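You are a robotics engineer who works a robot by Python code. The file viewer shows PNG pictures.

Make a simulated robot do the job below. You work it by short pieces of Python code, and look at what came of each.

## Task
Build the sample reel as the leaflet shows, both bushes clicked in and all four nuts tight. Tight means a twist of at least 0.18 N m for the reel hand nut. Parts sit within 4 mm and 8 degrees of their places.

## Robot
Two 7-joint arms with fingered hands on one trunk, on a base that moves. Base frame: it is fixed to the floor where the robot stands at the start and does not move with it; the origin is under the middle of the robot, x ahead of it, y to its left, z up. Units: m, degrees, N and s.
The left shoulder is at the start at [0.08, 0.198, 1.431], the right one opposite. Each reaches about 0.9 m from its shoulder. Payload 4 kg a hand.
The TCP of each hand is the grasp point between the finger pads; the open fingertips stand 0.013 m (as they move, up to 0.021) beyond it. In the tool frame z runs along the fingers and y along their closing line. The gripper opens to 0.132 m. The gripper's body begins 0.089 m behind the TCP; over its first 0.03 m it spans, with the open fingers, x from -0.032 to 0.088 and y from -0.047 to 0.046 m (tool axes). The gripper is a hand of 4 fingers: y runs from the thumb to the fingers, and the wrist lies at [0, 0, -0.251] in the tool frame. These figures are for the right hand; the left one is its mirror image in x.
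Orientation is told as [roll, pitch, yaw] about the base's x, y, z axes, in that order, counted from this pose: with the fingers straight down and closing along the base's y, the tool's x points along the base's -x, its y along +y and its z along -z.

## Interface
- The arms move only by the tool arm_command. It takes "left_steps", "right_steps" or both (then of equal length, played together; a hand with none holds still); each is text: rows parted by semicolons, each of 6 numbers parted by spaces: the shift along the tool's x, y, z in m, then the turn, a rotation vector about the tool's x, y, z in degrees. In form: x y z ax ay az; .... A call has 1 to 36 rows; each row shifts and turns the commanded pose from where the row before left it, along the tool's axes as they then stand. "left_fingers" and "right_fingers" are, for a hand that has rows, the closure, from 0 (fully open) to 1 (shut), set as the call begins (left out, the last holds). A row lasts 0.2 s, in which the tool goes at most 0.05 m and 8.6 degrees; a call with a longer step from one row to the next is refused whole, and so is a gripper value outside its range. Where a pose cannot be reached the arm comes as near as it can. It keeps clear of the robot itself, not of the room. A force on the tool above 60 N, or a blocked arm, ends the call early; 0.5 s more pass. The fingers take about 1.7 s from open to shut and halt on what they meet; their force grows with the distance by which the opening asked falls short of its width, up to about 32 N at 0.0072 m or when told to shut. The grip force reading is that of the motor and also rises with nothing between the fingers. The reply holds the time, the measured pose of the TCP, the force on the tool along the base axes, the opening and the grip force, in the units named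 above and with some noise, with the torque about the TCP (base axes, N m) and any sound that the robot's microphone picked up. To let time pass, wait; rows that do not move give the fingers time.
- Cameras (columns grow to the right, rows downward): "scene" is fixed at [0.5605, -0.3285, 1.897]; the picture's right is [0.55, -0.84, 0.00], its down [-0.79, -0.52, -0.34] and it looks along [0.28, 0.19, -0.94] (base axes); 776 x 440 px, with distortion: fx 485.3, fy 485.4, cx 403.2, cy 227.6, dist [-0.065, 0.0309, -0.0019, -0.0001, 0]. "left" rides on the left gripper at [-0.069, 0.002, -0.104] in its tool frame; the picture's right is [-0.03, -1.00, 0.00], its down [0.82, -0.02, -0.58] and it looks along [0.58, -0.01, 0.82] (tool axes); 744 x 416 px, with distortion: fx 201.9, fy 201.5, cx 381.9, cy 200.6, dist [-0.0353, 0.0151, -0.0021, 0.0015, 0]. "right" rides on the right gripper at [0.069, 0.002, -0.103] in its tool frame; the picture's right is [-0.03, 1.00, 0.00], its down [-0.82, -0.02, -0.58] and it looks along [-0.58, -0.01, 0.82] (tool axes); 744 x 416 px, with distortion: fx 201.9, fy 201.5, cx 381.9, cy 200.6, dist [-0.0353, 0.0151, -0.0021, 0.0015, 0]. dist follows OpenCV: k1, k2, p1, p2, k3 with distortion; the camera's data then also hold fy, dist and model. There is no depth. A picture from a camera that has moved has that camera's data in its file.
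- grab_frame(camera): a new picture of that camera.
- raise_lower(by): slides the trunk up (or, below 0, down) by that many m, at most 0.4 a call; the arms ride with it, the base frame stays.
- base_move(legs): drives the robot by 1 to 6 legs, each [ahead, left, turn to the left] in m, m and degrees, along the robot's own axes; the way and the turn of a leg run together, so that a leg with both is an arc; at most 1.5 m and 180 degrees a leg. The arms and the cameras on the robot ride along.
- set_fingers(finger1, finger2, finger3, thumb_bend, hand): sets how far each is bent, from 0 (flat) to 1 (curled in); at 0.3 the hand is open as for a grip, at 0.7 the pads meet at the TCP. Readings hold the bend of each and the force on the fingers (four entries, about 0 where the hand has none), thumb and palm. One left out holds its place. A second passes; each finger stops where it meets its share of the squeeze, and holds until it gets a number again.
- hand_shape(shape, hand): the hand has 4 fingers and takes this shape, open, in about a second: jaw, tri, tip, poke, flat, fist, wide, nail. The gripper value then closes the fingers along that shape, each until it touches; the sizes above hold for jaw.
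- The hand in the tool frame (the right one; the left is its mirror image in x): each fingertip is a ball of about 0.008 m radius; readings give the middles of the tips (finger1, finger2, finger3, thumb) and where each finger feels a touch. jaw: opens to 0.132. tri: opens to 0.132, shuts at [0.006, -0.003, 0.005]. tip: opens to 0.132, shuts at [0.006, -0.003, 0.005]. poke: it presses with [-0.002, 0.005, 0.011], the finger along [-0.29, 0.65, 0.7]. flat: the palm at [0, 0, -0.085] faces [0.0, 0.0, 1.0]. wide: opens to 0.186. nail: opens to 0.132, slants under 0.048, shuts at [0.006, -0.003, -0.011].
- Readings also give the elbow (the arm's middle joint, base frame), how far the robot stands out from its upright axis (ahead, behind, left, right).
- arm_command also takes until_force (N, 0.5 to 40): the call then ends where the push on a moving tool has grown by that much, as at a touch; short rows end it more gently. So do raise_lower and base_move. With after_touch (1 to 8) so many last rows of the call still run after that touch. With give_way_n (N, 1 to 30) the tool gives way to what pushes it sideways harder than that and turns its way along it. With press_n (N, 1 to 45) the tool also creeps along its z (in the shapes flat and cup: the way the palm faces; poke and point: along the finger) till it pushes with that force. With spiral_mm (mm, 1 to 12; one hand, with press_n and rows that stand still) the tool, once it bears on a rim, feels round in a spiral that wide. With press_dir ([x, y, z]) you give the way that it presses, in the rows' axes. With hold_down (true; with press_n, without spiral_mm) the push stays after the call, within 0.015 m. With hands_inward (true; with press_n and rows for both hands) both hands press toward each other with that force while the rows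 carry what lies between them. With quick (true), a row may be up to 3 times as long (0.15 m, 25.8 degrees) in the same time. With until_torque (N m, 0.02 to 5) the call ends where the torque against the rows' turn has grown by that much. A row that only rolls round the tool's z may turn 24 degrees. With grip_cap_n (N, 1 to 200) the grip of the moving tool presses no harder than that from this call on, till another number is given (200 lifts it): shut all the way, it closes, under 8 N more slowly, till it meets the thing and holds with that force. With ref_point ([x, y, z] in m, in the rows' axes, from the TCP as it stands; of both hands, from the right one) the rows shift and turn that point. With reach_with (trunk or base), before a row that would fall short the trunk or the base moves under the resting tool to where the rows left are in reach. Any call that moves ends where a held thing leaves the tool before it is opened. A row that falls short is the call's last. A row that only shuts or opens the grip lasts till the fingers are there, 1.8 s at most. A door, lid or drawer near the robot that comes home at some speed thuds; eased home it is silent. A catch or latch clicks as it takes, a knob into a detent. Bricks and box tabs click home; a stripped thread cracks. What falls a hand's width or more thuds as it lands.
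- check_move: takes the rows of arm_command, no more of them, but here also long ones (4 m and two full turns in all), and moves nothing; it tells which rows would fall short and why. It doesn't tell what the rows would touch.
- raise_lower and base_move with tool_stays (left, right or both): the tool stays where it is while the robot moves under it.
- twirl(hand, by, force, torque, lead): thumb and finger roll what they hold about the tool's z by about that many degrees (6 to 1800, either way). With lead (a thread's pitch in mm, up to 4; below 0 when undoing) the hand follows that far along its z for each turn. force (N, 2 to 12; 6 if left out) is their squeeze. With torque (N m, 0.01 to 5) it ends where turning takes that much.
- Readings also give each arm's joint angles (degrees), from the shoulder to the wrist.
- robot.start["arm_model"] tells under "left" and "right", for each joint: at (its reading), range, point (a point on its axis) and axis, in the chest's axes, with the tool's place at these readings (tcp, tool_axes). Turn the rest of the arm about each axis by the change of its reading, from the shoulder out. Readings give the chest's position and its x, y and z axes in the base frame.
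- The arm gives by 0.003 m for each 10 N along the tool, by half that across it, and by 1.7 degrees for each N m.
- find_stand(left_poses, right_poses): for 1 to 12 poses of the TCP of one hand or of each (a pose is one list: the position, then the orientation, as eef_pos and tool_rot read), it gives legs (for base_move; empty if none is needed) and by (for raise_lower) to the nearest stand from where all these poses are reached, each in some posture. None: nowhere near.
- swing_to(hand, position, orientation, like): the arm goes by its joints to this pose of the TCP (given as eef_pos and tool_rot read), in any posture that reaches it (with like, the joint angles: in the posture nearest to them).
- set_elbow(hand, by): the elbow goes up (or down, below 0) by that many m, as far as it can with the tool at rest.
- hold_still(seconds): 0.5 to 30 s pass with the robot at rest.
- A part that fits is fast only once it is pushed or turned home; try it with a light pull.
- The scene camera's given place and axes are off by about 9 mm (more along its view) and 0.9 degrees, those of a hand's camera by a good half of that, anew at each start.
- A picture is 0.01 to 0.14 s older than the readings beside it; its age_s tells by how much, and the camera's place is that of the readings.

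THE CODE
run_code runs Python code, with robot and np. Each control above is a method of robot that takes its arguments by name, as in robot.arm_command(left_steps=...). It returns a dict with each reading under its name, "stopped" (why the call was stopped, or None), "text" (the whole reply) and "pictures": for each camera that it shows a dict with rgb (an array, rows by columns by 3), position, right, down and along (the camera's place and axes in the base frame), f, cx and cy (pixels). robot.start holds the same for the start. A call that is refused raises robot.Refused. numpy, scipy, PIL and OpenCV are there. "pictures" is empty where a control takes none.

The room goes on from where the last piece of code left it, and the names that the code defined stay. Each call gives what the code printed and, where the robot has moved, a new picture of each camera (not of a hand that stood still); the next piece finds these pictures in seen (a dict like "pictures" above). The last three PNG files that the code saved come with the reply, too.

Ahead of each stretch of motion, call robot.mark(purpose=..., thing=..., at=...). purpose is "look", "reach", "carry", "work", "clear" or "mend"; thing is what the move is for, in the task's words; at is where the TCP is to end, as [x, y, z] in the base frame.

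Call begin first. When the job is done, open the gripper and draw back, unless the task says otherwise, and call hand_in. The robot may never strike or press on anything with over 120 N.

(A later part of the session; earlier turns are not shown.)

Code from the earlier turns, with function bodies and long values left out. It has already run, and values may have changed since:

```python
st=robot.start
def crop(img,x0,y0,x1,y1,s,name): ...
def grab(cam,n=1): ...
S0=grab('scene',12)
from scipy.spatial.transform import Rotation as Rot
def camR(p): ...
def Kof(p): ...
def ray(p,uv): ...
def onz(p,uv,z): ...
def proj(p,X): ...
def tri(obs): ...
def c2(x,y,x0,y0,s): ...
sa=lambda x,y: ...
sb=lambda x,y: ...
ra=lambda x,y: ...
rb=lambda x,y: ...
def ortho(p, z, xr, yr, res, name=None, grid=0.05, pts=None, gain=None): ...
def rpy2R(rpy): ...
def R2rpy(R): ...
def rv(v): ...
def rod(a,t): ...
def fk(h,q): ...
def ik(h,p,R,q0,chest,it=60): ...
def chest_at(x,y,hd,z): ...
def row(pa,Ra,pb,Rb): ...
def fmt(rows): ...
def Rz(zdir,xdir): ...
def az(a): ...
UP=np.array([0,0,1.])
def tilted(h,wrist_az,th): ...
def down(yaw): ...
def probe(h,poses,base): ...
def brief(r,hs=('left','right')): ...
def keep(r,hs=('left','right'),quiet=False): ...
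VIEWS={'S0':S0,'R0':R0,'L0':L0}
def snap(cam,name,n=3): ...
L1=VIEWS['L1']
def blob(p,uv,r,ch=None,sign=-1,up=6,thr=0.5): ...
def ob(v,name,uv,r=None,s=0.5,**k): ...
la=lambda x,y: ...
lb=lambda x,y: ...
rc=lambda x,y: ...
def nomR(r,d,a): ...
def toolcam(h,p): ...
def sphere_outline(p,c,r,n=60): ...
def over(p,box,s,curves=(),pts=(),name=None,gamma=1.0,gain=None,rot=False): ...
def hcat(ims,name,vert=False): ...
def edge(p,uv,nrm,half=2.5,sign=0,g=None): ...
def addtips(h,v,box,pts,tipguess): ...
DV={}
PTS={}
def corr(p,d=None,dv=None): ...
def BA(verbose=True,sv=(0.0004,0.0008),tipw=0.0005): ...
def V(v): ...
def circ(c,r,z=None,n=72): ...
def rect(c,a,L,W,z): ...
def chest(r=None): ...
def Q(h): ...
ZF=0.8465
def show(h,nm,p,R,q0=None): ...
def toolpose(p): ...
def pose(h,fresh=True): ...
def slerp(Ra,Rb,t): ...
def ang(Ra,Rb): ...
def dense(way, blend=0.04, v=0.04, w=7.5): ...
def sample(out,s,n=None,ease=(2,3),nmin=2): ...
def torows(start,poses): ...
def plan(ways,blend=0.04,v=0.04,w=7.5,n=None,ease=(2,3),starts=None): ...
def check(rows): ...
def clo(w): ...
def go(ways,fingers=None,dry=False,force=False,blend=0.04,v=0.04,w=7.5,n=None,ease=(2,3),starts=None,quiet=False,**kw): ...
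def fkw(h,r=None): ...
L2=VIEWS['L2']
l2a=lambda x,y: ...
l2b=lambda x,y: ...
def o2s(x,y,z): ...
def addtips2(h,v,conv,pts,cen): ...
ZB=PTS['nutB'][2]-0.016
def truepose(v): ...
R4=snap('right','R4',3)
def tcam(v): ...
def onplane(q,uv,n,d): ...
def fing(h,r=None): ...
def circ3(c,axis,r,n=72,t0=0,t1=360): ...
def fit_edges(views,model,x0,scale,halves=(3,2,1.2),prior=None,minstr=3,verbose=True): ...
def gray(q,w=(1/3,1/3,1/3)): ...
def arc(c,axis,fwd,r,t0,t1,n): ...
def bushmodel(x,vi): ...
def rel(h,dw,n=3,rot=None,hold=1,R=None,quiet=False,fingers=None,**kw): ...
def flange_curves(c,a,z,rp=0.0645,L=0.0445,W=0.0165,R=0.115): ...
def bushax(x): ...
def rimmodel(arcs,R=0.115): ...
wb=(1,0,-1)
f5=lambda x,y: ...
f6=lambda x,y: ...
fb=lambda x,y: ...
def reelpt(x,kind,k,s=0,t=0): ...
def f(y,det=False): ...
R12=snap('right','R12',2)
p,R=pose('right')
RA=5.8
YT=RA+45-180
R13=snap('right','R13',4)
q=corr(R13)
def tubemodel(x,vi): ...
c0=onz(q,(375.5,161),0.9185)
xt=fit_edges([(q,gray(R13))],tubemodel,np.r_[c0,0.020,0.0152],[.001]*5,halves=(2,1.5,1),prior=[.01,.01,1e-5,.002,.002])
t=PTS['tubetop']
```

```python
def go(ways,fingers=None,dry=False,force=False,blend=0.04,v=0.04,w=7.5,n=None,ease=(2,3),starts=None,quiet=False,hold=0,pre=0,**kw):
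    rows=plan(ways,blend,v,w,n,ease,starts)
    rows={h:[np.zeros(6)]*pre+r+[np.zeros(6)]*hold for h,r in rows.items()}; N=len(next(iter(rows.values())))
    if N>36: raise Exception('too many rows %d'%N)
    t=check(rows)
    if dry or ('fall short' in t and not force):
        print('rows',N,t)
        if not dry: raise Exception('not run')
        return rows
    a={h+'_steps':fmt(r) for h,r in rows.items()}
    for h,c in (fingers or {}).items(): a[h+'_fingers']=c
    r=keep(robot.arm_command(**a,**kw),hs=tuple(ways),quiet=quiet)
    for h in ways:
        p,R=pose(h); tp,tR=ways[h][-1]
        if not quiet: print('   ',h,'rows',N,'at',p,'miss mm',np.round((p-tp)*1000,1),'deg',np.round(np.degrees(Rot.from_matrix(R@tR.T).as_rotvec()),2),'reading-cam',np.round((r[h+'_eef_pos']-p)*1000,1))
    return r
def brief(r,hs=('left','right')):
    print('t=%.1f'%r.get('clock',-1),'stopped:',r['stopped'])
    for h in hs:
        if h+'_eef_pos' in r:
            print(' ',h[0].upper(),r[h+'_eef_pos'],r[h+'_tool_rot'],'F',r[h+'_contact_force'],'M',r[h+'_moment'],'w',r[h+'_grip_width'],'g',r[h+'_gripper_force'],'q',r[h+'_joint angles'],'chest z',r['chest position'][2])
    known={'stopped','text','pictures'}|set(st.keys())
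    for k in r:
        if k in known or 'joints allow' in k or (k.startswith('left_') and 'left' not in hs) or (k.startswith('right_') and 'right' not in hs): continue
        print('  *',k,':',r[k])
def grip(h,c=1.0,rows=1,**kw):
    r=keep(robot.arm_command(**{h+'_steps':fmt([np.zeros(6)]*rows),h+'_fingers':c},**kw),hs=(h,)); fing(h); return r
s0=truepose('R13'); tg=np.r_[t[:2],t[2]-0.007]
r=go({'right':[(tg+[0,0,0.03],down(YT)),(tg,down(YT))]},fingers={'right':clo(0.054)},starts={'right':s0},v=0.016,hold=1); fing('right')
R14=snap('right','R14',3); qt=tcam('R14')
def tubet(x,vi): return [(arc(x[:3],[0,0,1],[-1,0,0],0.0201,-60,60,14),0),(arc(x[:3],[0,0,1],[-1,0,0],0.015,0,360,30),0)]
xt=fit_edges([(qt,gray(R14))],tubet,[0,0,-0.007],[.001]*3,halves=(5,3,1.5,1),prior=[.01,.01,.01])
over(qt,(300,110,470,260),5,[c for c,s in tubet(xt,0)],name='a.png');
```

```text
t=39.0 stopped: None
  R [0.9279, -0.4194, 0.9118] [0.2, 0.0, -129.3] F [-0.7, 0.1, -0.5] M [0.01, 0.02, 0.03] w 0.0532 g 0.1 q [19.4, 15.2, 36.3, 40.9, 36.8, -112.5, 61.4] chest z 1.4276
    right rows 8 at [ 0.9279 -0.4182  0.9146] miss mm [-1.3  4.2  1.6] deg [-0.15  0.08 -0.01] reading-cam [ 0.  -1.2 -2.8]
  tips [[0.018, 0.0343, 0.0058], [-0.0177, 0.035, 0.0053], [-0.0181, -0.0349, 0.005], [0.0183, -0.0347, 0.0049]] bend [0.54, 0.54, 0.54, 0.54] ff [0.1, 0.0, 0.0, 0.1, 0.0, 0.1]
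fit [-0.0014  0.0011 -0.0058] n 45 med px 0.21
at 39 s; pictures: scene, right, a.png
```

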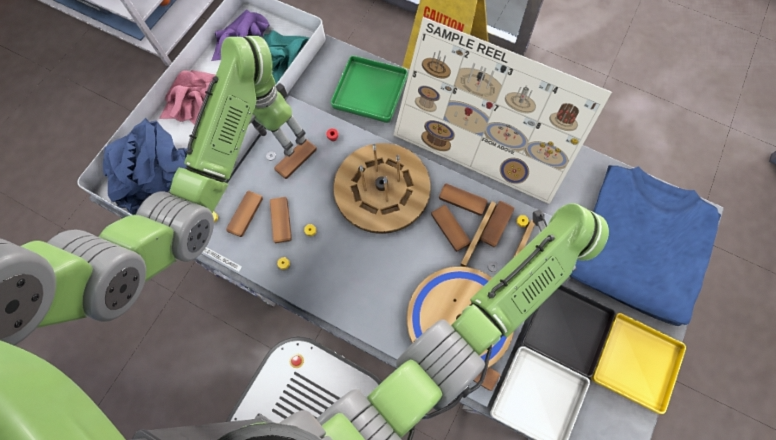

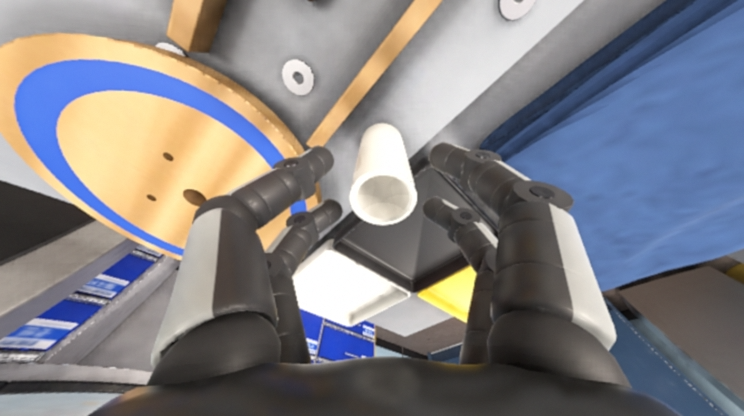

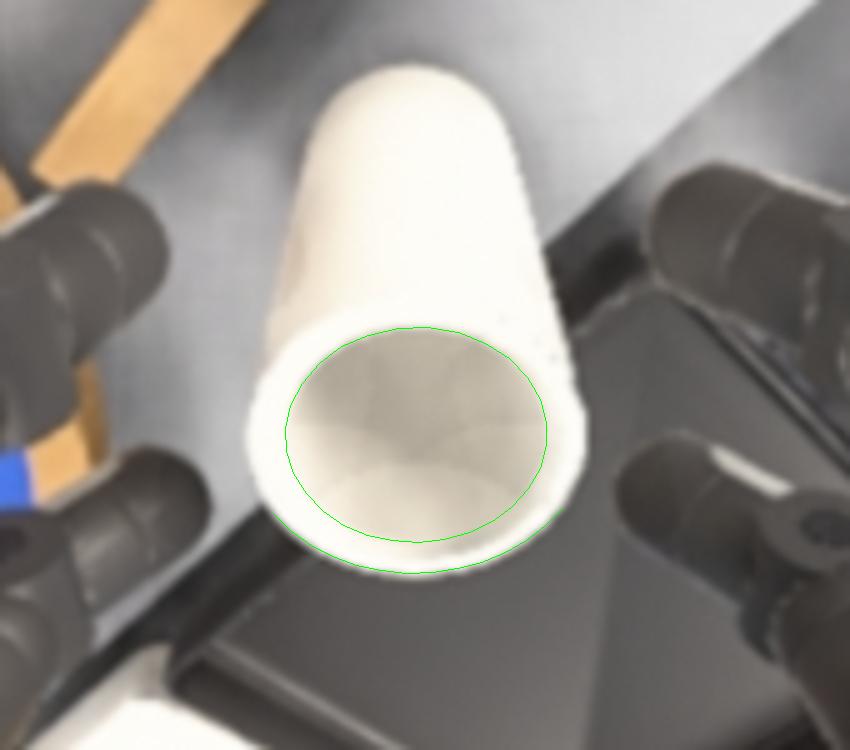

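```python
def trows(h,rows,c=None,quiet=False,**kw):
    if c is not None: kw[h+'_fingers']=c
    r=keep(robot.arm_command(**{h+'_steps':fmt(rows)},**kw),hs=(h,),quiet=quiet)
    if c is not None and not quiet: fing(h)
    return r
Z=[0]*6
r=trows('right',[[-0.0014,0.0011,0.0005,0,0,0],Z,Z,Z,Z],c=1.0,grip_cap_n=14)
R15=snap('right','R15',3); qt=tcam('R15')
xt=fit_edges([(qt,gray(R15))],tubet,[0,0,-0.007],[.001]*3,halves=(4,3,1.5,1),prior=[.01,.01,.01])
over(qt,(300,110,470,260),5,[c for c,s in tubet(xt,0)]+[circ3(xt+[0,0,0.088],[0,0,1],0.02)],name='a.png');
```

```text
t=40.5 stopped: None
  R [0.9281, -0.4205, 0.9116] [0.2, 0.0, -129.3] F [0.2, 0.6, 0.6] M [-0.02, 0.01, -0.01] w 0.0157 g 2.9 q [19.7, 15.4, 36.1, 40.7, 36.7, -112.4, 61.1] chest z 1.4277
  * right_mean force : [0.02, 0.07, 0.11]
  * right_touch : [[0.0138, 0.0111, 0.0057], [-0.0127, 0.0132, 0.005], [-0.0143, -0.0132, 0.0062], [0.0146, -0.0117, 0.0055]]
  tips [[0.0178, 0.0161, 0.0062], [-0.0181, 0.018, 0.0059], [-0.0176, -0.0181, 0.0061], [0.0183, -0.0166, 0.0057]] bend [0.65, 0.64, 0.64, 0.65] ff [1.7, 0.8, 1.4, 0.1, 1.5, 0.0]
fit [-0.0028  0.0002 -0.0055] n 44 med px 0.24
at 40 s; pictures: scene, right, a.png
```

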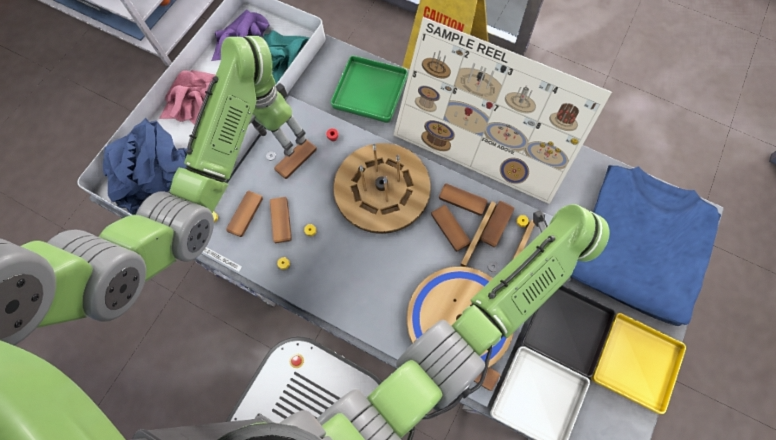

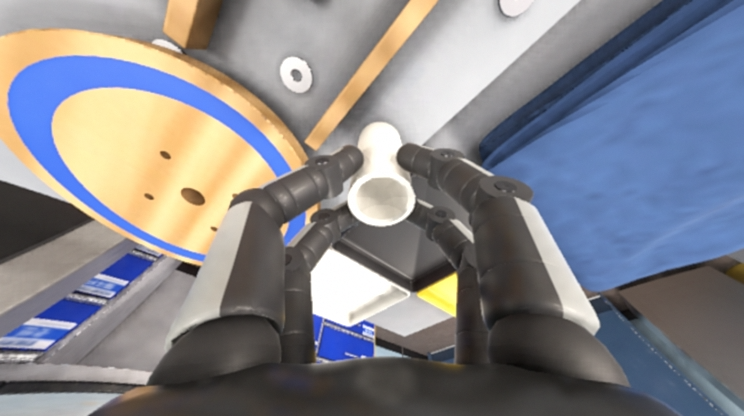

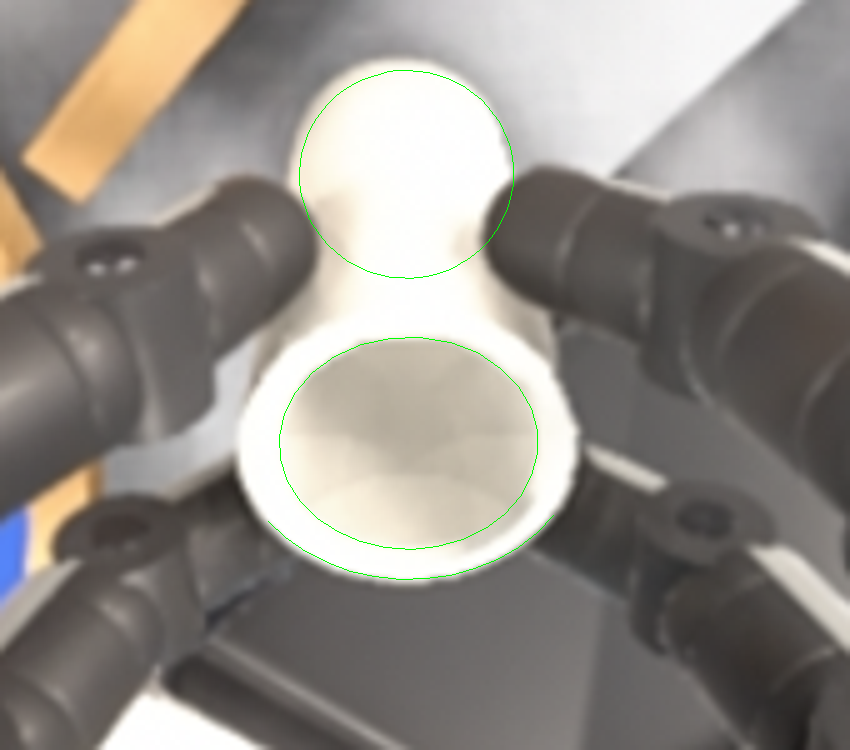

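```python
p,R=pose('right'); RC=np.array([0.939,-0.0195])
robot.mark(purpose='carry',thing='the white tube',at=[0.939,-0.0195,0.928])
r=go({'right':[(p+[0,0,0.07],R),((0.935,-0.15,1.065),down(YT)),((RC[0],RC[1],1.065),down(YT))]},blend=0.07,ease=(3,4),pre=1,hold=1); fing('right')
R16=snap('right','R16',4); qt=tcam('R16')
xt=fit_edges([(qt,gray(R16))],tubet,xt,[.001]*3,halves=(4,3,1.5,1),prior=[.01,.01,.01])
hcat([over(qt,(320,90,450,240),6,[c for c,s in tubet(xt,0)]+[circ3(xt+[0,0,0.088],[0,0,1],0.02)]),over(corr(R16),(300,40,470,190),6,flange_curves(RC,RA,ZF))],'a.png');
```

```text
t=45.2 stopped: None
  R [0.9402, -0.0212, 1.063] [-0.1, 0.0, -129.1] F [0.8, -0.5, 0.5] M [-0.05, -0.01, 0.0] w 0.0158 g 9.8 q [-23.4, 32.2, 46.7, 23.3, 45.6, -127.7, 113.0] chest z 1.4256
  * right_touch : [[0.0149, 0.0102, 0.005], [-0.0157, 0.0116, 0.0048], [-0.0151, -0.0122, 0.0046], [0.015, -0.0104, 0.0045]]
    right rows 18 at [ 0.9399 -0.0218  1.0649] miss mm [ 0.9 -2.3 -0.1] deg [-0.01  0.01  0.05] reading-cam [ 0.3  0.6 -1.9]
  tips [[0.0185, 0.0133, 0.0047], [-0.0178, 0.0156, 0.0052], [-0.0175, -0.0155, 0.0048], [0.0185, -0.0152, 0.0046]] bend [0.67, 0.66, 0.65, 0.65] ff [11.6, 9.5, 11.1, 0.1, 9.6, 0.0]
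fit [-0.002   0.0001 -0.0073] n 47 med px 0.15
at 45 s; pictures: scene, right, a.png
```

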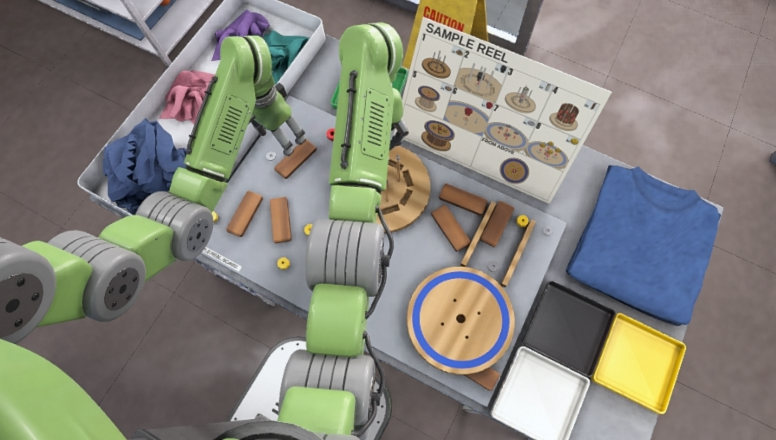

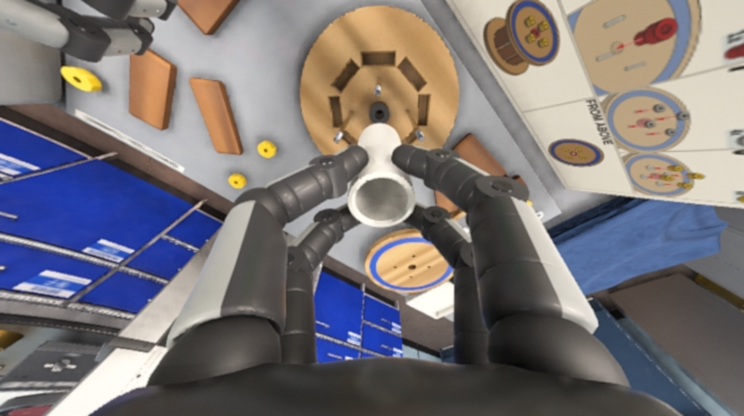

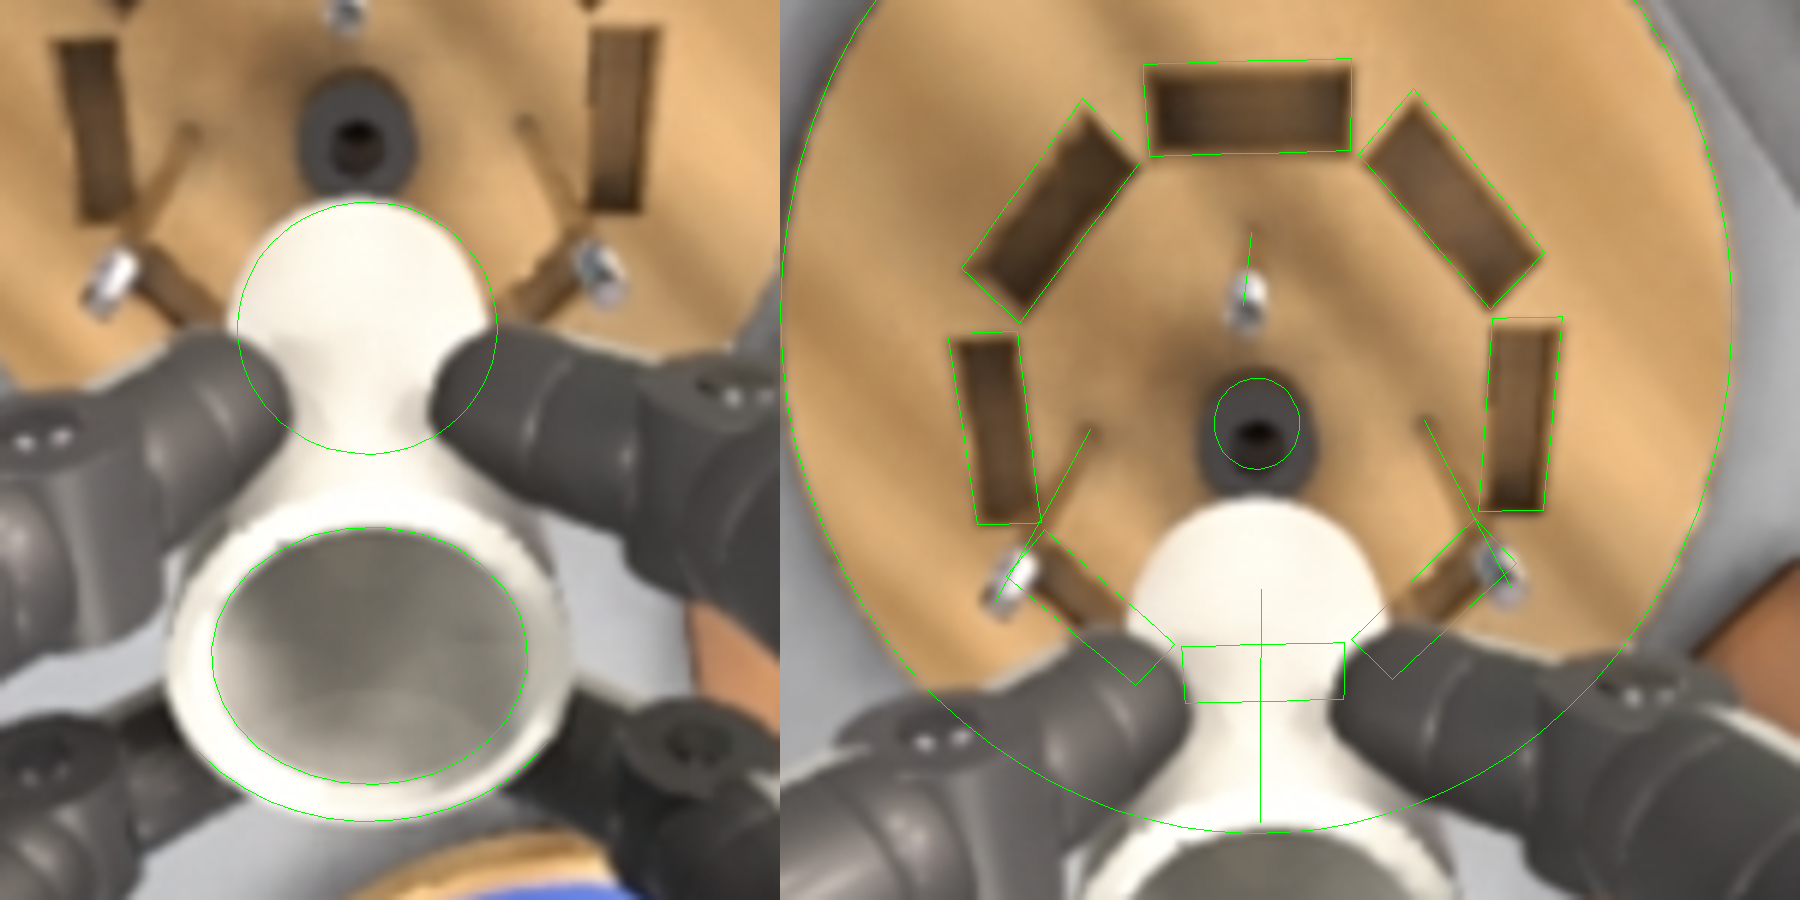

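```python
def tubeb(x,vi): return [(arc([x[0],x[1],xt[2]+0.088],[0,0,1],[1,0,0],x[2],-75,75,26),0)]
xb=fit_edges([(qt,gray(R16,(0,0,1)))],tubeb,[-0.001,-0.001,0.02],[.001]*3,halves=(3,1.5,1),prior=[.01,.01,.0003])
q=corr(R16)
xf=fit_edges([(q,gray(R16,wb))],rimmodel([[(-60,160)]]),[RC[0],RC[1],ZF,0.115],[.001]*4,prior=[.01,.01,0.002,1e-5])
def bushtop(x,vi): return [(arc(x[:3],UP,az(50),0.0063,0,360,20),0)]
xh=fit_edges([(q,gray(R16))],bushtop,np.r_[xf[:2],xf[2]+0.019],[.001]*3,halves=(2,1),prior=[.01,.01,1e-5])
p,R=toolpose(R16); TB=np.array([xb[0],xb[1],xt[2]+0.088]); print('tube bottom',p+R@TB)
Rt=down(YT); tg=np.r_[0.5*(xf[:2]+xh[:2]),xf[2]+0.019+0.009]-Rt@TB
r=go({'right':[(tg,Rt)]},v=0.022,ease=(2,3),hold=1)
R17=snap('right','R17',4); q=corr(R17)
xf2=fit_edges([(q,gray(R17,wb))],rimmodel([[(-45,145)]]),[RC[0],RC[1],ZF,0.115],[.001]*4,prior=[.01,.01,0.002,1e-5])
xb2=fit_edges([(tcam('R17'),gray(R17,(0,0,1)))],tubeb,xb,[.001]*3,halves=(2,1.5,1),prior=[.01,.01,.0003])
p,R=toolpose(R17); print('tube bottom',p+R@np.array([xb2[0],xb2[1],xt[2]+0.088]))
over(q,(220,0,540,230),5,flange_curves(xf2[:2],RA,xf2[2])+[circ(xf2[:3]+[0,0,0.019],0.0144)],name='a.png');
```

```text
fit [-0.0006 -0.0014  0.0193] n 29 med px 0.02
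fit [ 0.9385 -0.02    0.848   0.115 ] n 77 med px 0.07
fit [ 0.9382 -0.0206  0.867 ] n 23 med px 0.08
tube bottom [ 0.9383 -0.0213  0.9842]
t=47.5 stopped: None
  R [0.9381, -0.0196, 0.9548] [0.0, 0.0, -129.1] F [-0.4, -0.4, -0.6] M [-0.01, 0.01, 0.0] w 0.0159 g 9.7 q [-23.7, 34.6, 30.1, 24.5, 34.7, -108.2, 102.3] chest z 1.4256
  * right_touch : [[0.0155, 0.01, 0.0051], [-0.0151, 0.0112, 0.0043], [-0.0154, -0.0116, 0.0045], [0.0153, -0.0103, 0.0046]]
    right rows 9 at [ 0.937  -0.0195  0.9564] miss mm [-2.9  1.3 -0.3] deg [-0.05  0.14 -0.01] reading-cam [ 1.1 -0.1 -1.6]
fit [ 0.9366 -0.0197  0.8472  0.115 ] n 48 med px 0.06
fit [-0.0013 -0.001   0.0194] n 29 med px 0.04
tube bottom [ 0.9351 -0.0199  0.8757]
at 47 s; pictures: scene, right, a.png
```

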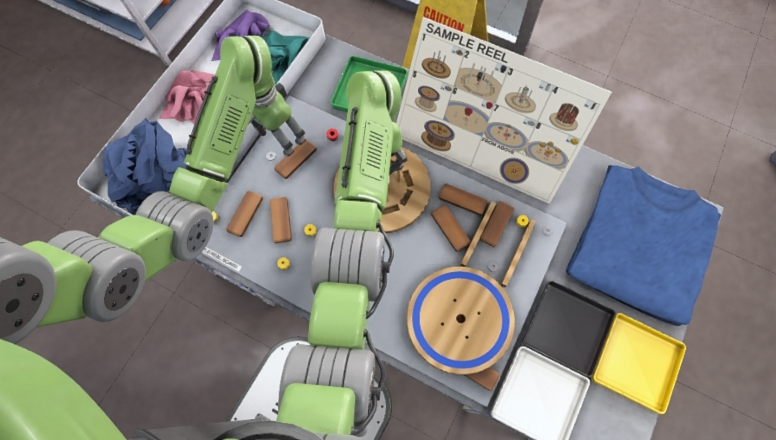

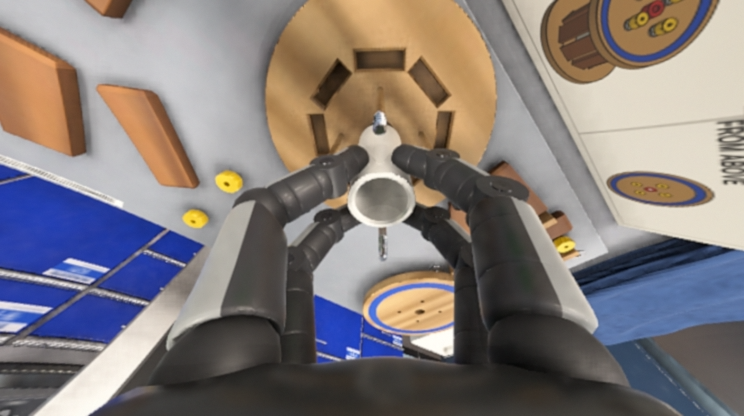

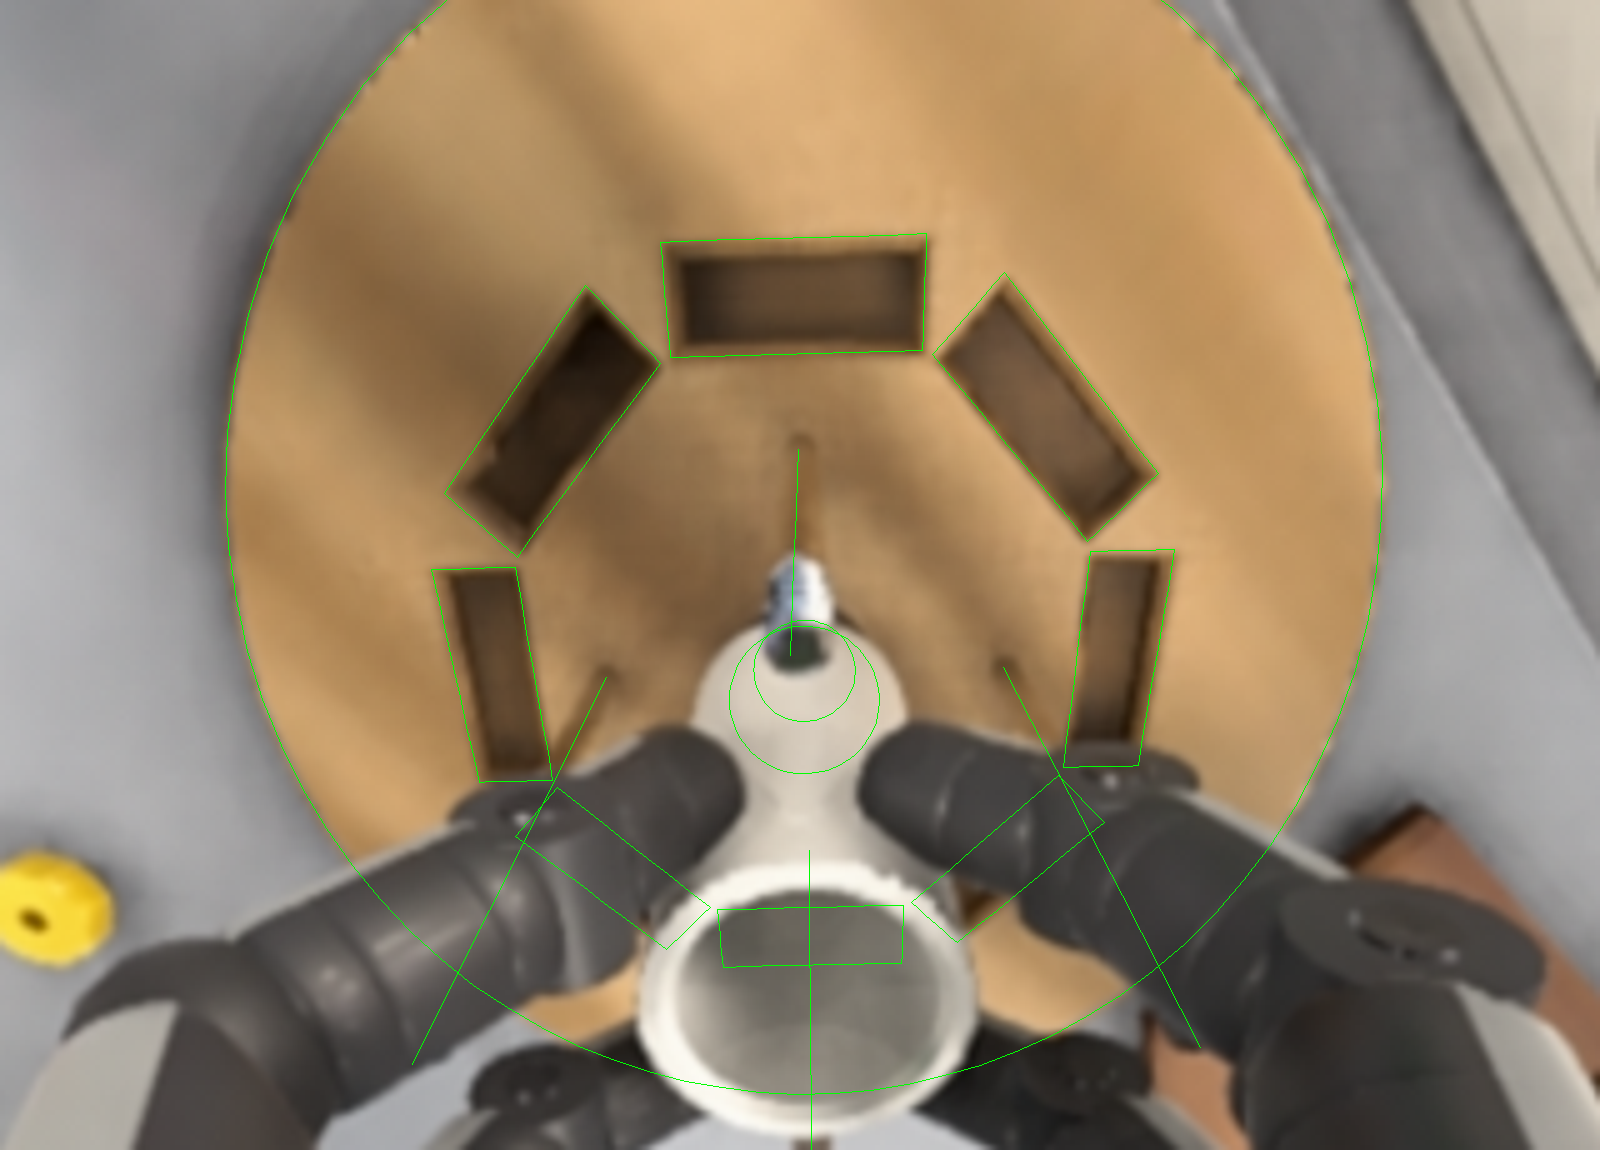

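```python
def wrows(h,steps,R=None):
    R=pose(h)[1] if R is None else R
    return [np.r_[R.T@np.array(s,float),0,0,0] for s in steps]
p0=pose('right')[0]
r=trows('right',wrows('right',[[0.0017,-0.0004,-0.003]]+[[0,0,-0.003]]*10),until_force=5)
print(pose('right')[0]-p0)
R18=snap('right','R18',3); q=corr(R18)
xf3=fit_edges([(q,gray(R18,wb))],rimmodel([[(-45,145)]]),[RC[0],RC[1],ZF,0.115],[.001]*4,prior=[.01,.01,0.002,1e-5])
xt3=fit_edges([(tcam('R18'),gray(R18))],tubet,xt,[.001]*3,halves=(3,1.5,1),prior=[.01,.01,.01])
p,R=toolpose(R18); print('tube top above flange',p+R@xt3-xf3[:3])
```

```text
t=50.4 stopped: stopped in row 11 (right hand): the force on the tool changed by as much as was asked; the commanded pose now lies on the row's line, as far along as the tool got
  R [0.9417, -0.0201, 0.9266] [-0.2, 0.0, -129.1] F [-2.2, -0.1, 0.9] M [0.0, 0.08, 0.0] w 0.016 g 12.5 q [-23.4, 38.9, 22.7, 22.6, 31.5, -101.3, 98.8] chest z 1.4256
  * right_touch : [[0.0157, 0.0101, 0.0051], [-0.015, 0.011, 0.0044], [-0.0148, -0.0108, 0.0039], [0.0152, -0.0108, 0.0054]]
  * stopped in row 11 (right hand) : the force on the tool changed by as much as was asked; the commanded pose now lies on the row's line, as far along as the tool got
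[ 0.0049 -0.0007 -0.0275]
fit [ 0.9384 -0.0197  0.8482  0.115 ] n 46 med px 0.09
fit [-0.0014  0.     -0.0083] n 47 med px 0.18
tube top above flange [ 0.0027 -0.0016  0.0889]
at 50 s; pictures: scene, right
```

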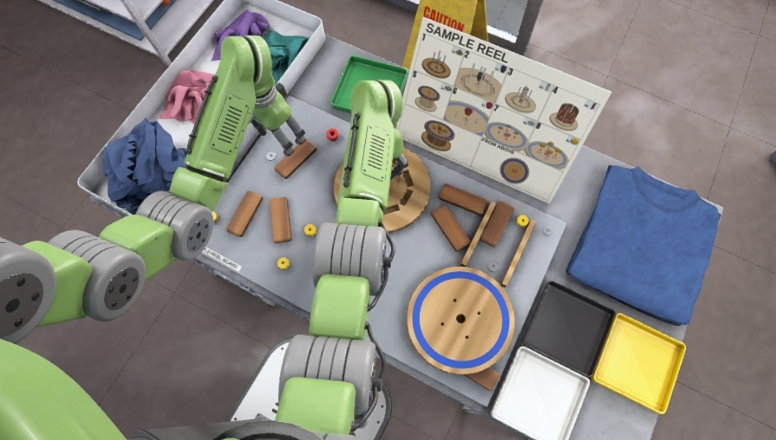

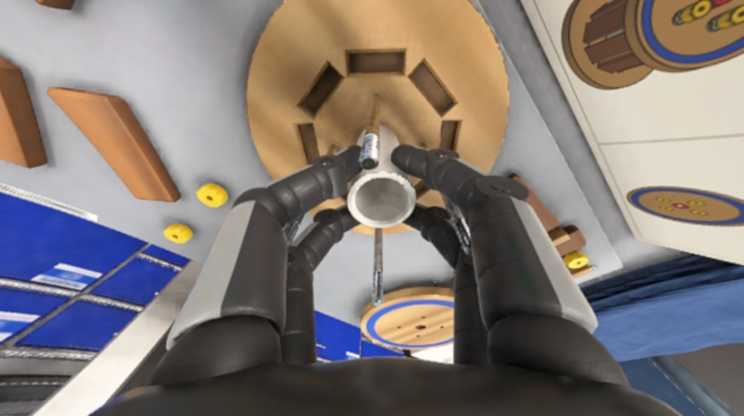

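```python
robot.mark(purpose='work',thing='the white tube, pressed down over the bush',at=[0.939,-0.019,0.926])
r=trows('right',wrows('right',[[-0.0013,0.0007,-0.001]]*2+[[0,0,0]]*2))
R19=snap('right','R19',2); q=corr(R19)
xf3=fit_edges([(q,gray(R19,wb))],rimmodel([[(-45,145)]]),[RC[0],RC[1],ZF,0.115],[.001]*4,prior=[.01,.01,0.002,1e-5])
xt3=fit_edges([(tcam('R19'),gray(R19))],tubet,xt,[.001]*3,halves=(3,1.5,1),prior=[.01,.01,.01])
p,R=toolpose(R19); print('tube top above flange',p+R@xt3-xf3[:3])
```

```text
t=51.7 stopped: None
  R [0.9394, -0.0198, 0.9263] [0.0, 0.1, -129.2] F [0.6, 0.2, 2.5] M [-0.04, -0.03, -0.02] w 0.016 g 13.4 q [-23.7, 38.1, 23.3, 22.9, 31.4, -101.4, 99.1] chest z 1.4256
  * right_mean force : [0.43, -0.15, 2.77]
  * right_touch : [[0.0151, 0.0094, 0.0049], [-0.0156, 0.0111, 0.0038], [-0.015, -0.0119, 0.0032], [0.0142, -0.0108, 0.0042]]
fit [ 0.9363 -0.0193  0.8479  0.115 ] n 45 med px 0.08
fit [-0.0015 -0.0002 -0.0082] n 45 med px 0.14
tube top above flange [ 0.0003 -0.0003  0.0882]
at 52 s; pictures: scene
```

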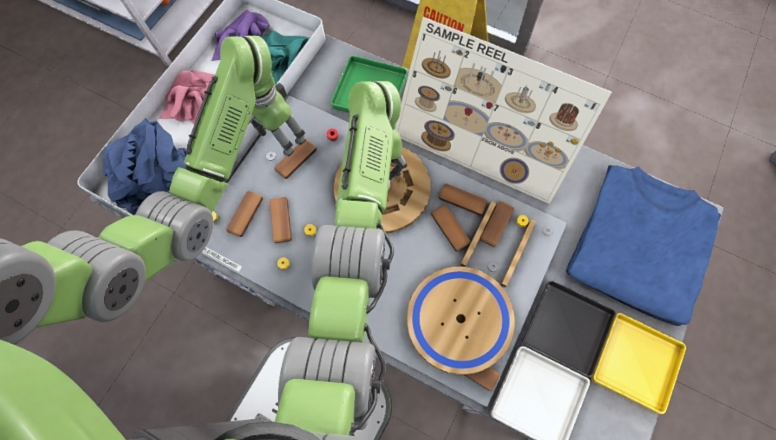

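```python
robot.mark(purpose='clear',thing='the white tube',at=[0.86,-0.13,1.02])
r=trows('right',[Z,Z,Z],c=clo(0.042))
p,R=pose('right')
r=go({'right':[(p+[0,0,0.085],R),((0.86,-0.13,1.02),down(-90))]},blend=0.025,ease=(2,3))
r=keep(robot.hand_shape(hand='right',shape='tri'),hs=('right',)); fing('right')
R20=snap('right','R20',3)
```

```text
t=53.4 stopped: None
  R [0.9392, -0.0186, 0.9238] [-0.1, 0.0, -129.1] F [-0.6, 0.7, 0.6] M [0.0, -0.02, 0.0] w 0.0429 g 0.1 q [-23.7, 38.1, 23.2, 23.0, 31.4, -101.3, 99.0] chest z 1.4256
  * right_mean force : [0.23, 0.14, 1.3]
  tips [[0.0186, 0.0297, 0.0052], [-0.0178, 0.0293, 0.0057], [-0.0181, -0.0287, 0.0056], [0.0173, -0.0288, 0.0054]] bend [0.57, 0.57, 0.57, 0.57] ff [0.1, 0.0, 0.1, 0.0, 0.0, 0.1]
t=56.4 stopped: None
  R [0.8583, -0.13, 1.0184] [0.3, 0.2, -89.9] F [0.2, 1.0, 0.3] M [0.04, 0.01, 0.02] w 0.0433 g 0.0 q [-16.1, -6.2, 67.8, 47.0, 52.6, -138.2, 73.5] chest z 1.4256
    right rows 10 at [ 0.859  -0.1309  1.0201] miss mm [-1.  -0.9  0.1] deg [ 0.02 -0.3  -0.01] reading-cam [-0.7  0.9 -1.7]
t=57.3 stopped: None
  R [0.8583, -0.13, 1.0184] [0.3, 0.2, -89.9] F [-0.2, -0.2, -0.2] M [-0.01, 0.01, 0.03] w 0.1286 g 0.0 q [-16.1, -6.2, 67.7, 47.0, 52.6, -138.2, 73.5] chest z 1.4256
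  tips [[0.0178, 0.0728, 0.0054], [-0.0178, 0.0737, 0.006], [-0.0178, -0.0725, 0.0059], [0.0173, -0.0731, 0.0053]] bend [0.31, 0.31, 0.31, 0.32] ff [0.1, 0.0, 0.0, 0.0, 0.0, 0.1]
at 57 s; pictures: scene, right
```

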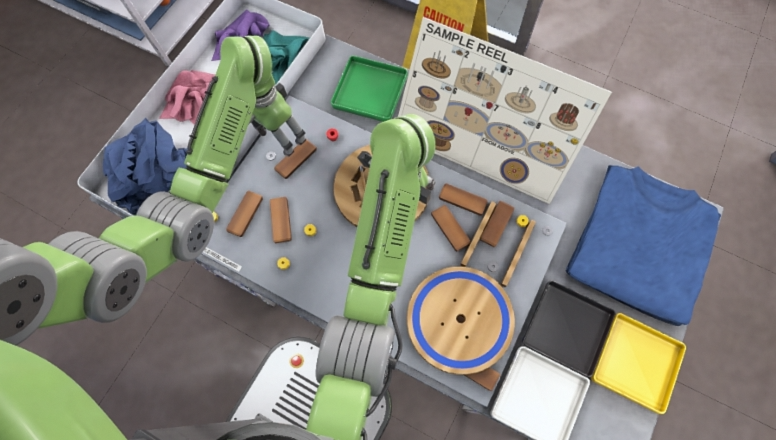

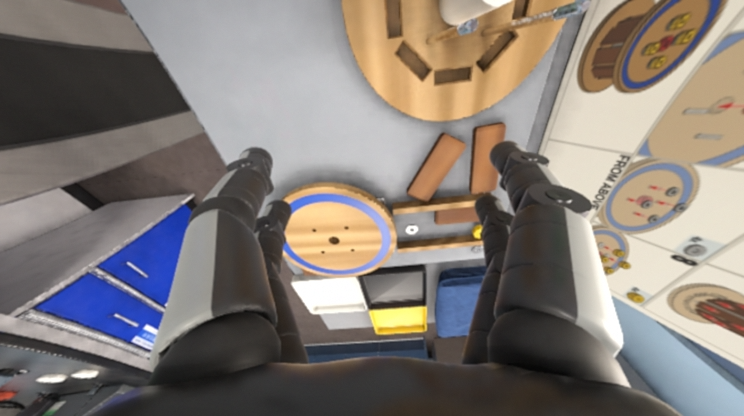

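```python
L4=snap('left','L4',4); q=corr(L4)
def box_sil(q,c,R,dims,ch=(0.004,0.0012),n=8,ends=True):
    """silhouette edges of a stave (axes of R: length,width,thickness), as seen from q"""
    L,W,T=dims; o=R.T@(q['position']-c); cs=[]
    vis=lambda ax,s,h: o[ax]*s>h
    for sw in (1,-1):
        for st_ in (1,-1):
            if vis(1,sw,W/2)!=vis(2,st_,T/2):
                cs.append((('long',sw,st_),c+np.linspace([-L/2+ch[0]+0.003,sw*W/2,st_*T/2],[L/2-ch[0]-0.003,sw*W/2,st_*T/2],2*n)@R.T))
    if ends:
        verts=np.array([[sl*l,sw*w,st_*t] for sl in(1,-1) for sw in(1,-1) for st_ in (1,-1) for l,w,t in((L/2,W/2-ch[1],T/2-ch[1]),(L/2-ch[0],W/2,T/2))])
        for sl in (1,-1):
            prof=[(sl*l,st_*t) for st_ in (1,-1) for l,t in((L/2,T/2-ch[1]),(L/2-ch[0],T/2))]
            allp=[(s*l,t) for s in(1,-1) for l,t in prof]; o2=o[[0,2]]; ref=-o2/np.linalg.norm(o2)
            an=[np.arctan2(ref[0]*(b-o2[1])-ref[1]*(a-o2[0]),ref@(np.array([a,b])-o2)) for a,b in allp]
            for k in (np.argmax(an),np.argmin(an)):
                if k<4: cs.append((('end',sl,int(np.sign(allp[k][1]))),c+np.linspace([allp[k][0],-W/2+0.005,allp[k][1]],[allp[k][0],W/2-0.005,allp[k][1]],n)@R.T))
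    return cs
SD=[0.108,0.040,0.012]
def lying(views,c0,a0,free=False,halves=(4,2.5,1.2),zp=0.001,skip=(),z0=None):
    def m(x,vi):
        R=rv([0,0,x[3]]); return [(c,0) for k,c in box_sil(views[vi][0],x[:3],R,x[4:7]) if k not in skip and k[:2] not in skip]
    x=fit_edges(views,m,np.r_[c0[:2],ZB+0.006 if z0 is None else z0,a0,SD],[.001]*3+[1]+[.001]*3,halves=halves,prior=[.01,.01,zp,5]+([.003,.003,.002] if free else [1e-6]*3))
    return x,m
ZB=0.8315
x,m=lying([(V('L2'),gray(L2,wb)),(V('S0'),gray(S0,wb))],(0.886,0.200),-7,free=True,halves=(3,2,1.2))
for c0,a0 in (((0.706,0.212),10),((0.741,0.133),43)):
    x_,m_=lying([(V('L1'),gray(L1,wb)),(V('S0'),gray(S0,wb)),(V('R4'),gray(R4,wb))][:3 if a0==10 else 2],c0,a0,free=True,halves=(3,2,1.2))
hcat([over(V('L2'),(350,80,412,195),9,[c for c,s in m(x,0)]),over(V('L2'),(350,80,412,195),9)],'a.png');
```

```text
fit [ 0.8857  0.2014  0.8415 -7.3198  0.1093  0.04    0.005 ] n 103 med px 0.10
fit [ 0.7059  0.2136  0.8387 10.9767  0.1079  0.04    0.0105] n 148 med px 0.18
fit [ 0.74    0.1337  0.839  42.9172  0.1087  0.0396  0.0096] n 103 med px 0.06
at 57 s; pictures: a.png
```

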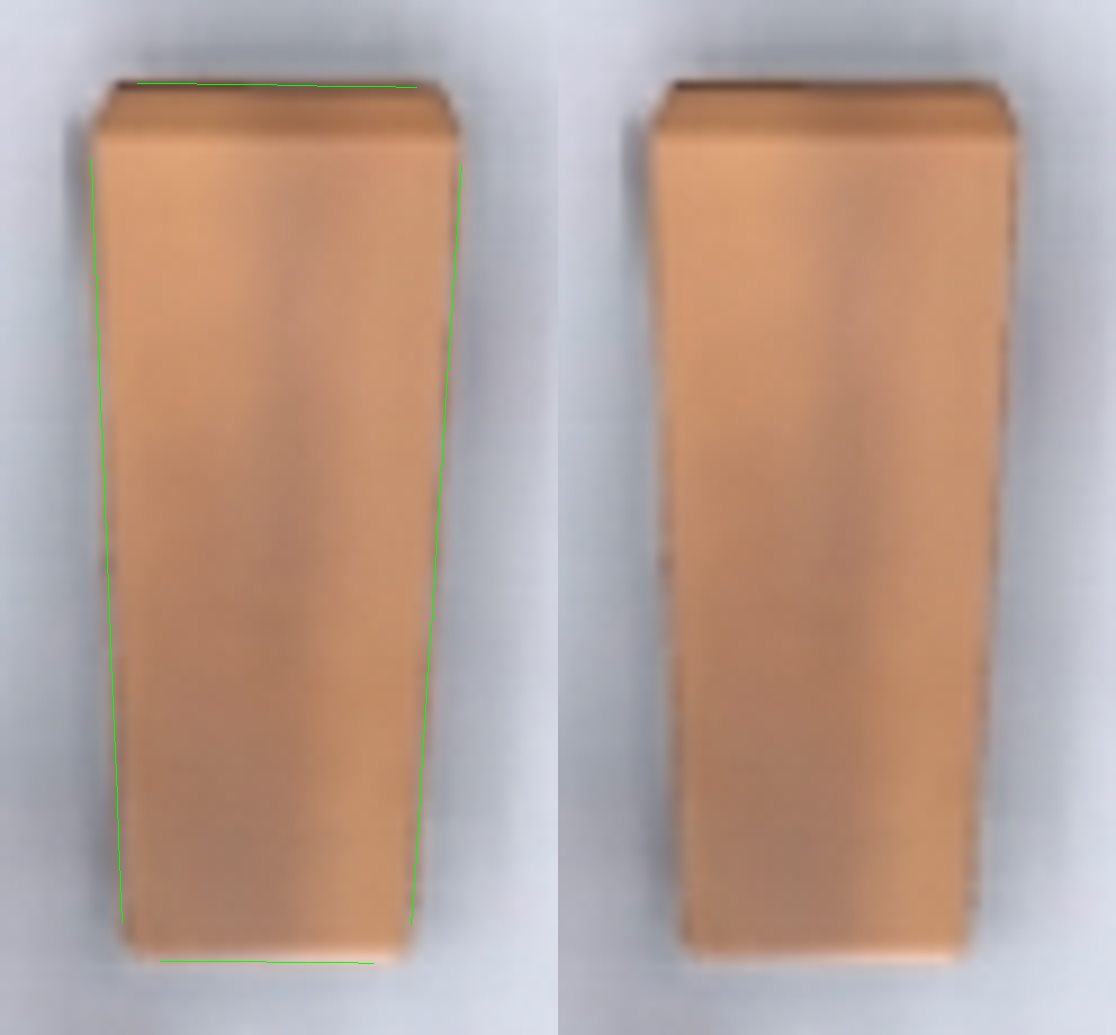

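```python
SD=[0.109,0.040,0.012]; ZB=0.8318; box_sil.__defaults__=((0.004,0.002),8,True)
bl=(0,0,1)
x,m=lying([(corr(L4),gray(L4,bl))],(0.886,0.201),-7.3,halves=(3,2,1.2),zp=0.0007)
HC=np.array([0.775,0.0,0.955]); HD=250
def Bpose(back=0.0,hc=None,hd=None):
    hc=HC if hc is None else hc; hd=HD if hd is None else hd
    return hc+az(hd)*(0.0475+back),Rz(-az(hd),az(hd-90))
tg=np.r_[x[:2],ZB+0.013+0.012]+0.012*az(x[3])
robot.mark(purpose='reach',thing='the first stave',at=list(map(float,tg-[0,0,0.012])))
r=go({'left':[(tg,down(x[3]+180))],'right':[Bpose(0.045)]},fingers={'left':clo(0.054),'right':clo(0.034)},hold=1); fing('right')
L5=snap('left','L5',3); R21=snap('right','R21',3)
```

```text
fit [ 0.8853  0.2017  0.8397 -7.0858  0.109   0.04    0.012 ] n 55 med px 0.17
t=61.4 stopped: None
  L [0.8978, 0.1988, 0.8591] [0.0, 0.1, 172.7] F [-0.5, -1.0, 0.8] M [0.0, 0.01, -0.01] w 0.054 g 0.1 q [6.3, 29.5, 0.1, 59.8, 145.2, 108.4, 36.8] chest z 1.4238
  R [0.7436, -0.0872, 0.9547] [90.2, -0.1, -20.1] F [-0.7, -1.0, -0.3] M [0.03, 0.03, -0.01] w 0.0339 g 0.0 q [13.0, -22.0, 14.3, 76.7, 122.9, -94.4, -83.3] chest z 1.4238
    left rows 19 at [0.897  0.2002 0.8564] miss mm [-0.2 -0.  -0.4] deg [ 0.08 -0.05 -0.16] reading-cam [ 0.8 -1.4  2.7]
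    right rows 19 at [ 0.7435 -0.0877  0.9544] miss mm [ 0.1 -0.8 -0.6] deg [ 0.1  -0.08 -0.19] reading-cam [0.1 0.5 0.3]
  tips [[0.0182, 0.0252, 0.0053], [-0.0178, 0.025, 0.0045], [-0.018, -0.0245, 0.005], [0.018, -0.024, 0.0052]] bend [0.6, 0.6, 0.6, 0.6] ff [0.0, 0.0, 0.0, 0.1, 0.0, 0.0]
at 61 s; pictures: scene, right, left
```

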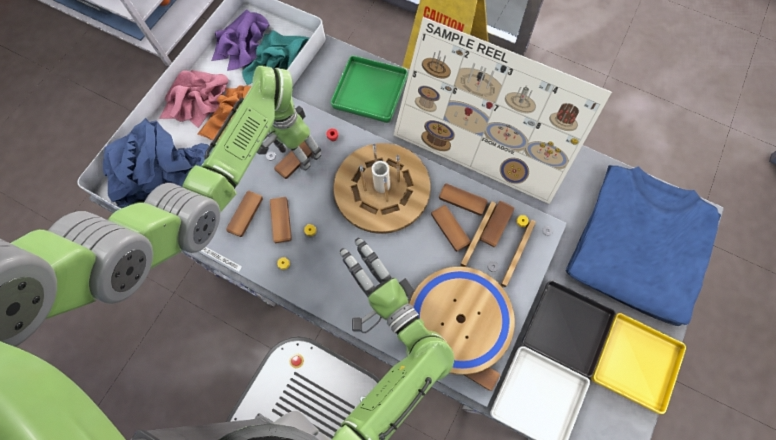

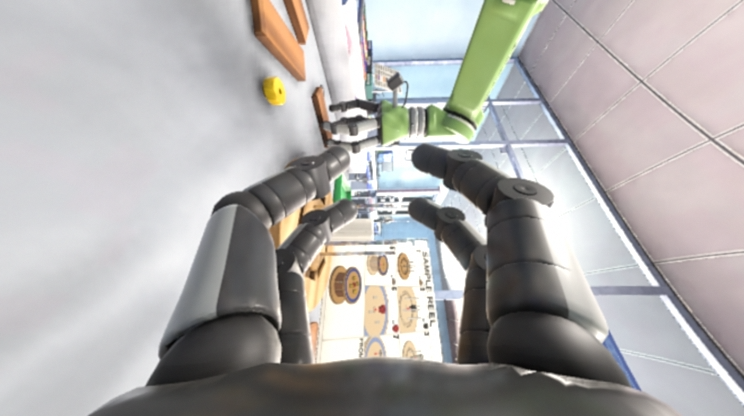

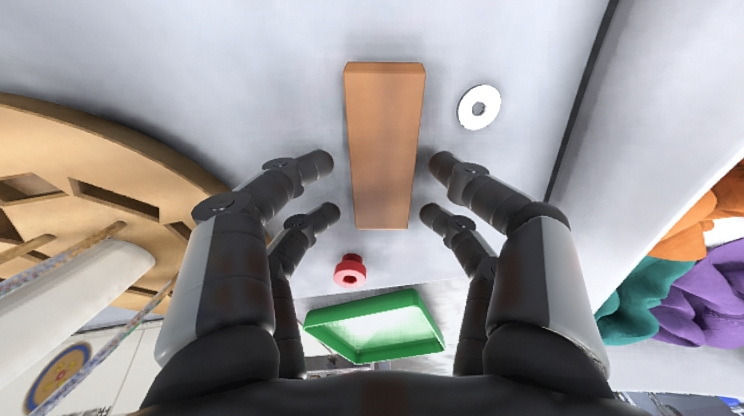

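```python
def refine_pick(h,v,x,off,camside=True,**k):
    """returns the tool-frame row that brings the TCP onto the grasp of a lying stave"""
    P=VIEWS[v]; xx,m=lying([(corr(P),gray(P,bl))],x[:2],x[3],halves=(4,2.5,1.2),zp=0.002,**k)
    p,R=toolpose(P); cam=R@np.array([-1. if h=='left' else 1.,0,0]); a=xx[3] if az(xx[3])@cam>0 else xx[3]+180
    yaw=a if h=='left' else a+180
    tg=np.r_[xx[:2],xx[2]-0.006+0.013]-off*az(a)
    over(corr(P),(300,30,470,250),4,[c for c,s in m(xx,0)],name='a.png')
    return xx,row(p,R,tg,down(yaw))
xx,rw=refine_pick('left','L5',x,0.012); print(rw)
```

```text
fit [ 0.8851  0.2028  0.8372 -7.3463  0.109   0.04    0.012 ] n 55 med px 0.22
[-0.0001 -0.001   0.0121 -0.0853 -0.0435  0.1026]
at 61 s; pictures: a.png
```

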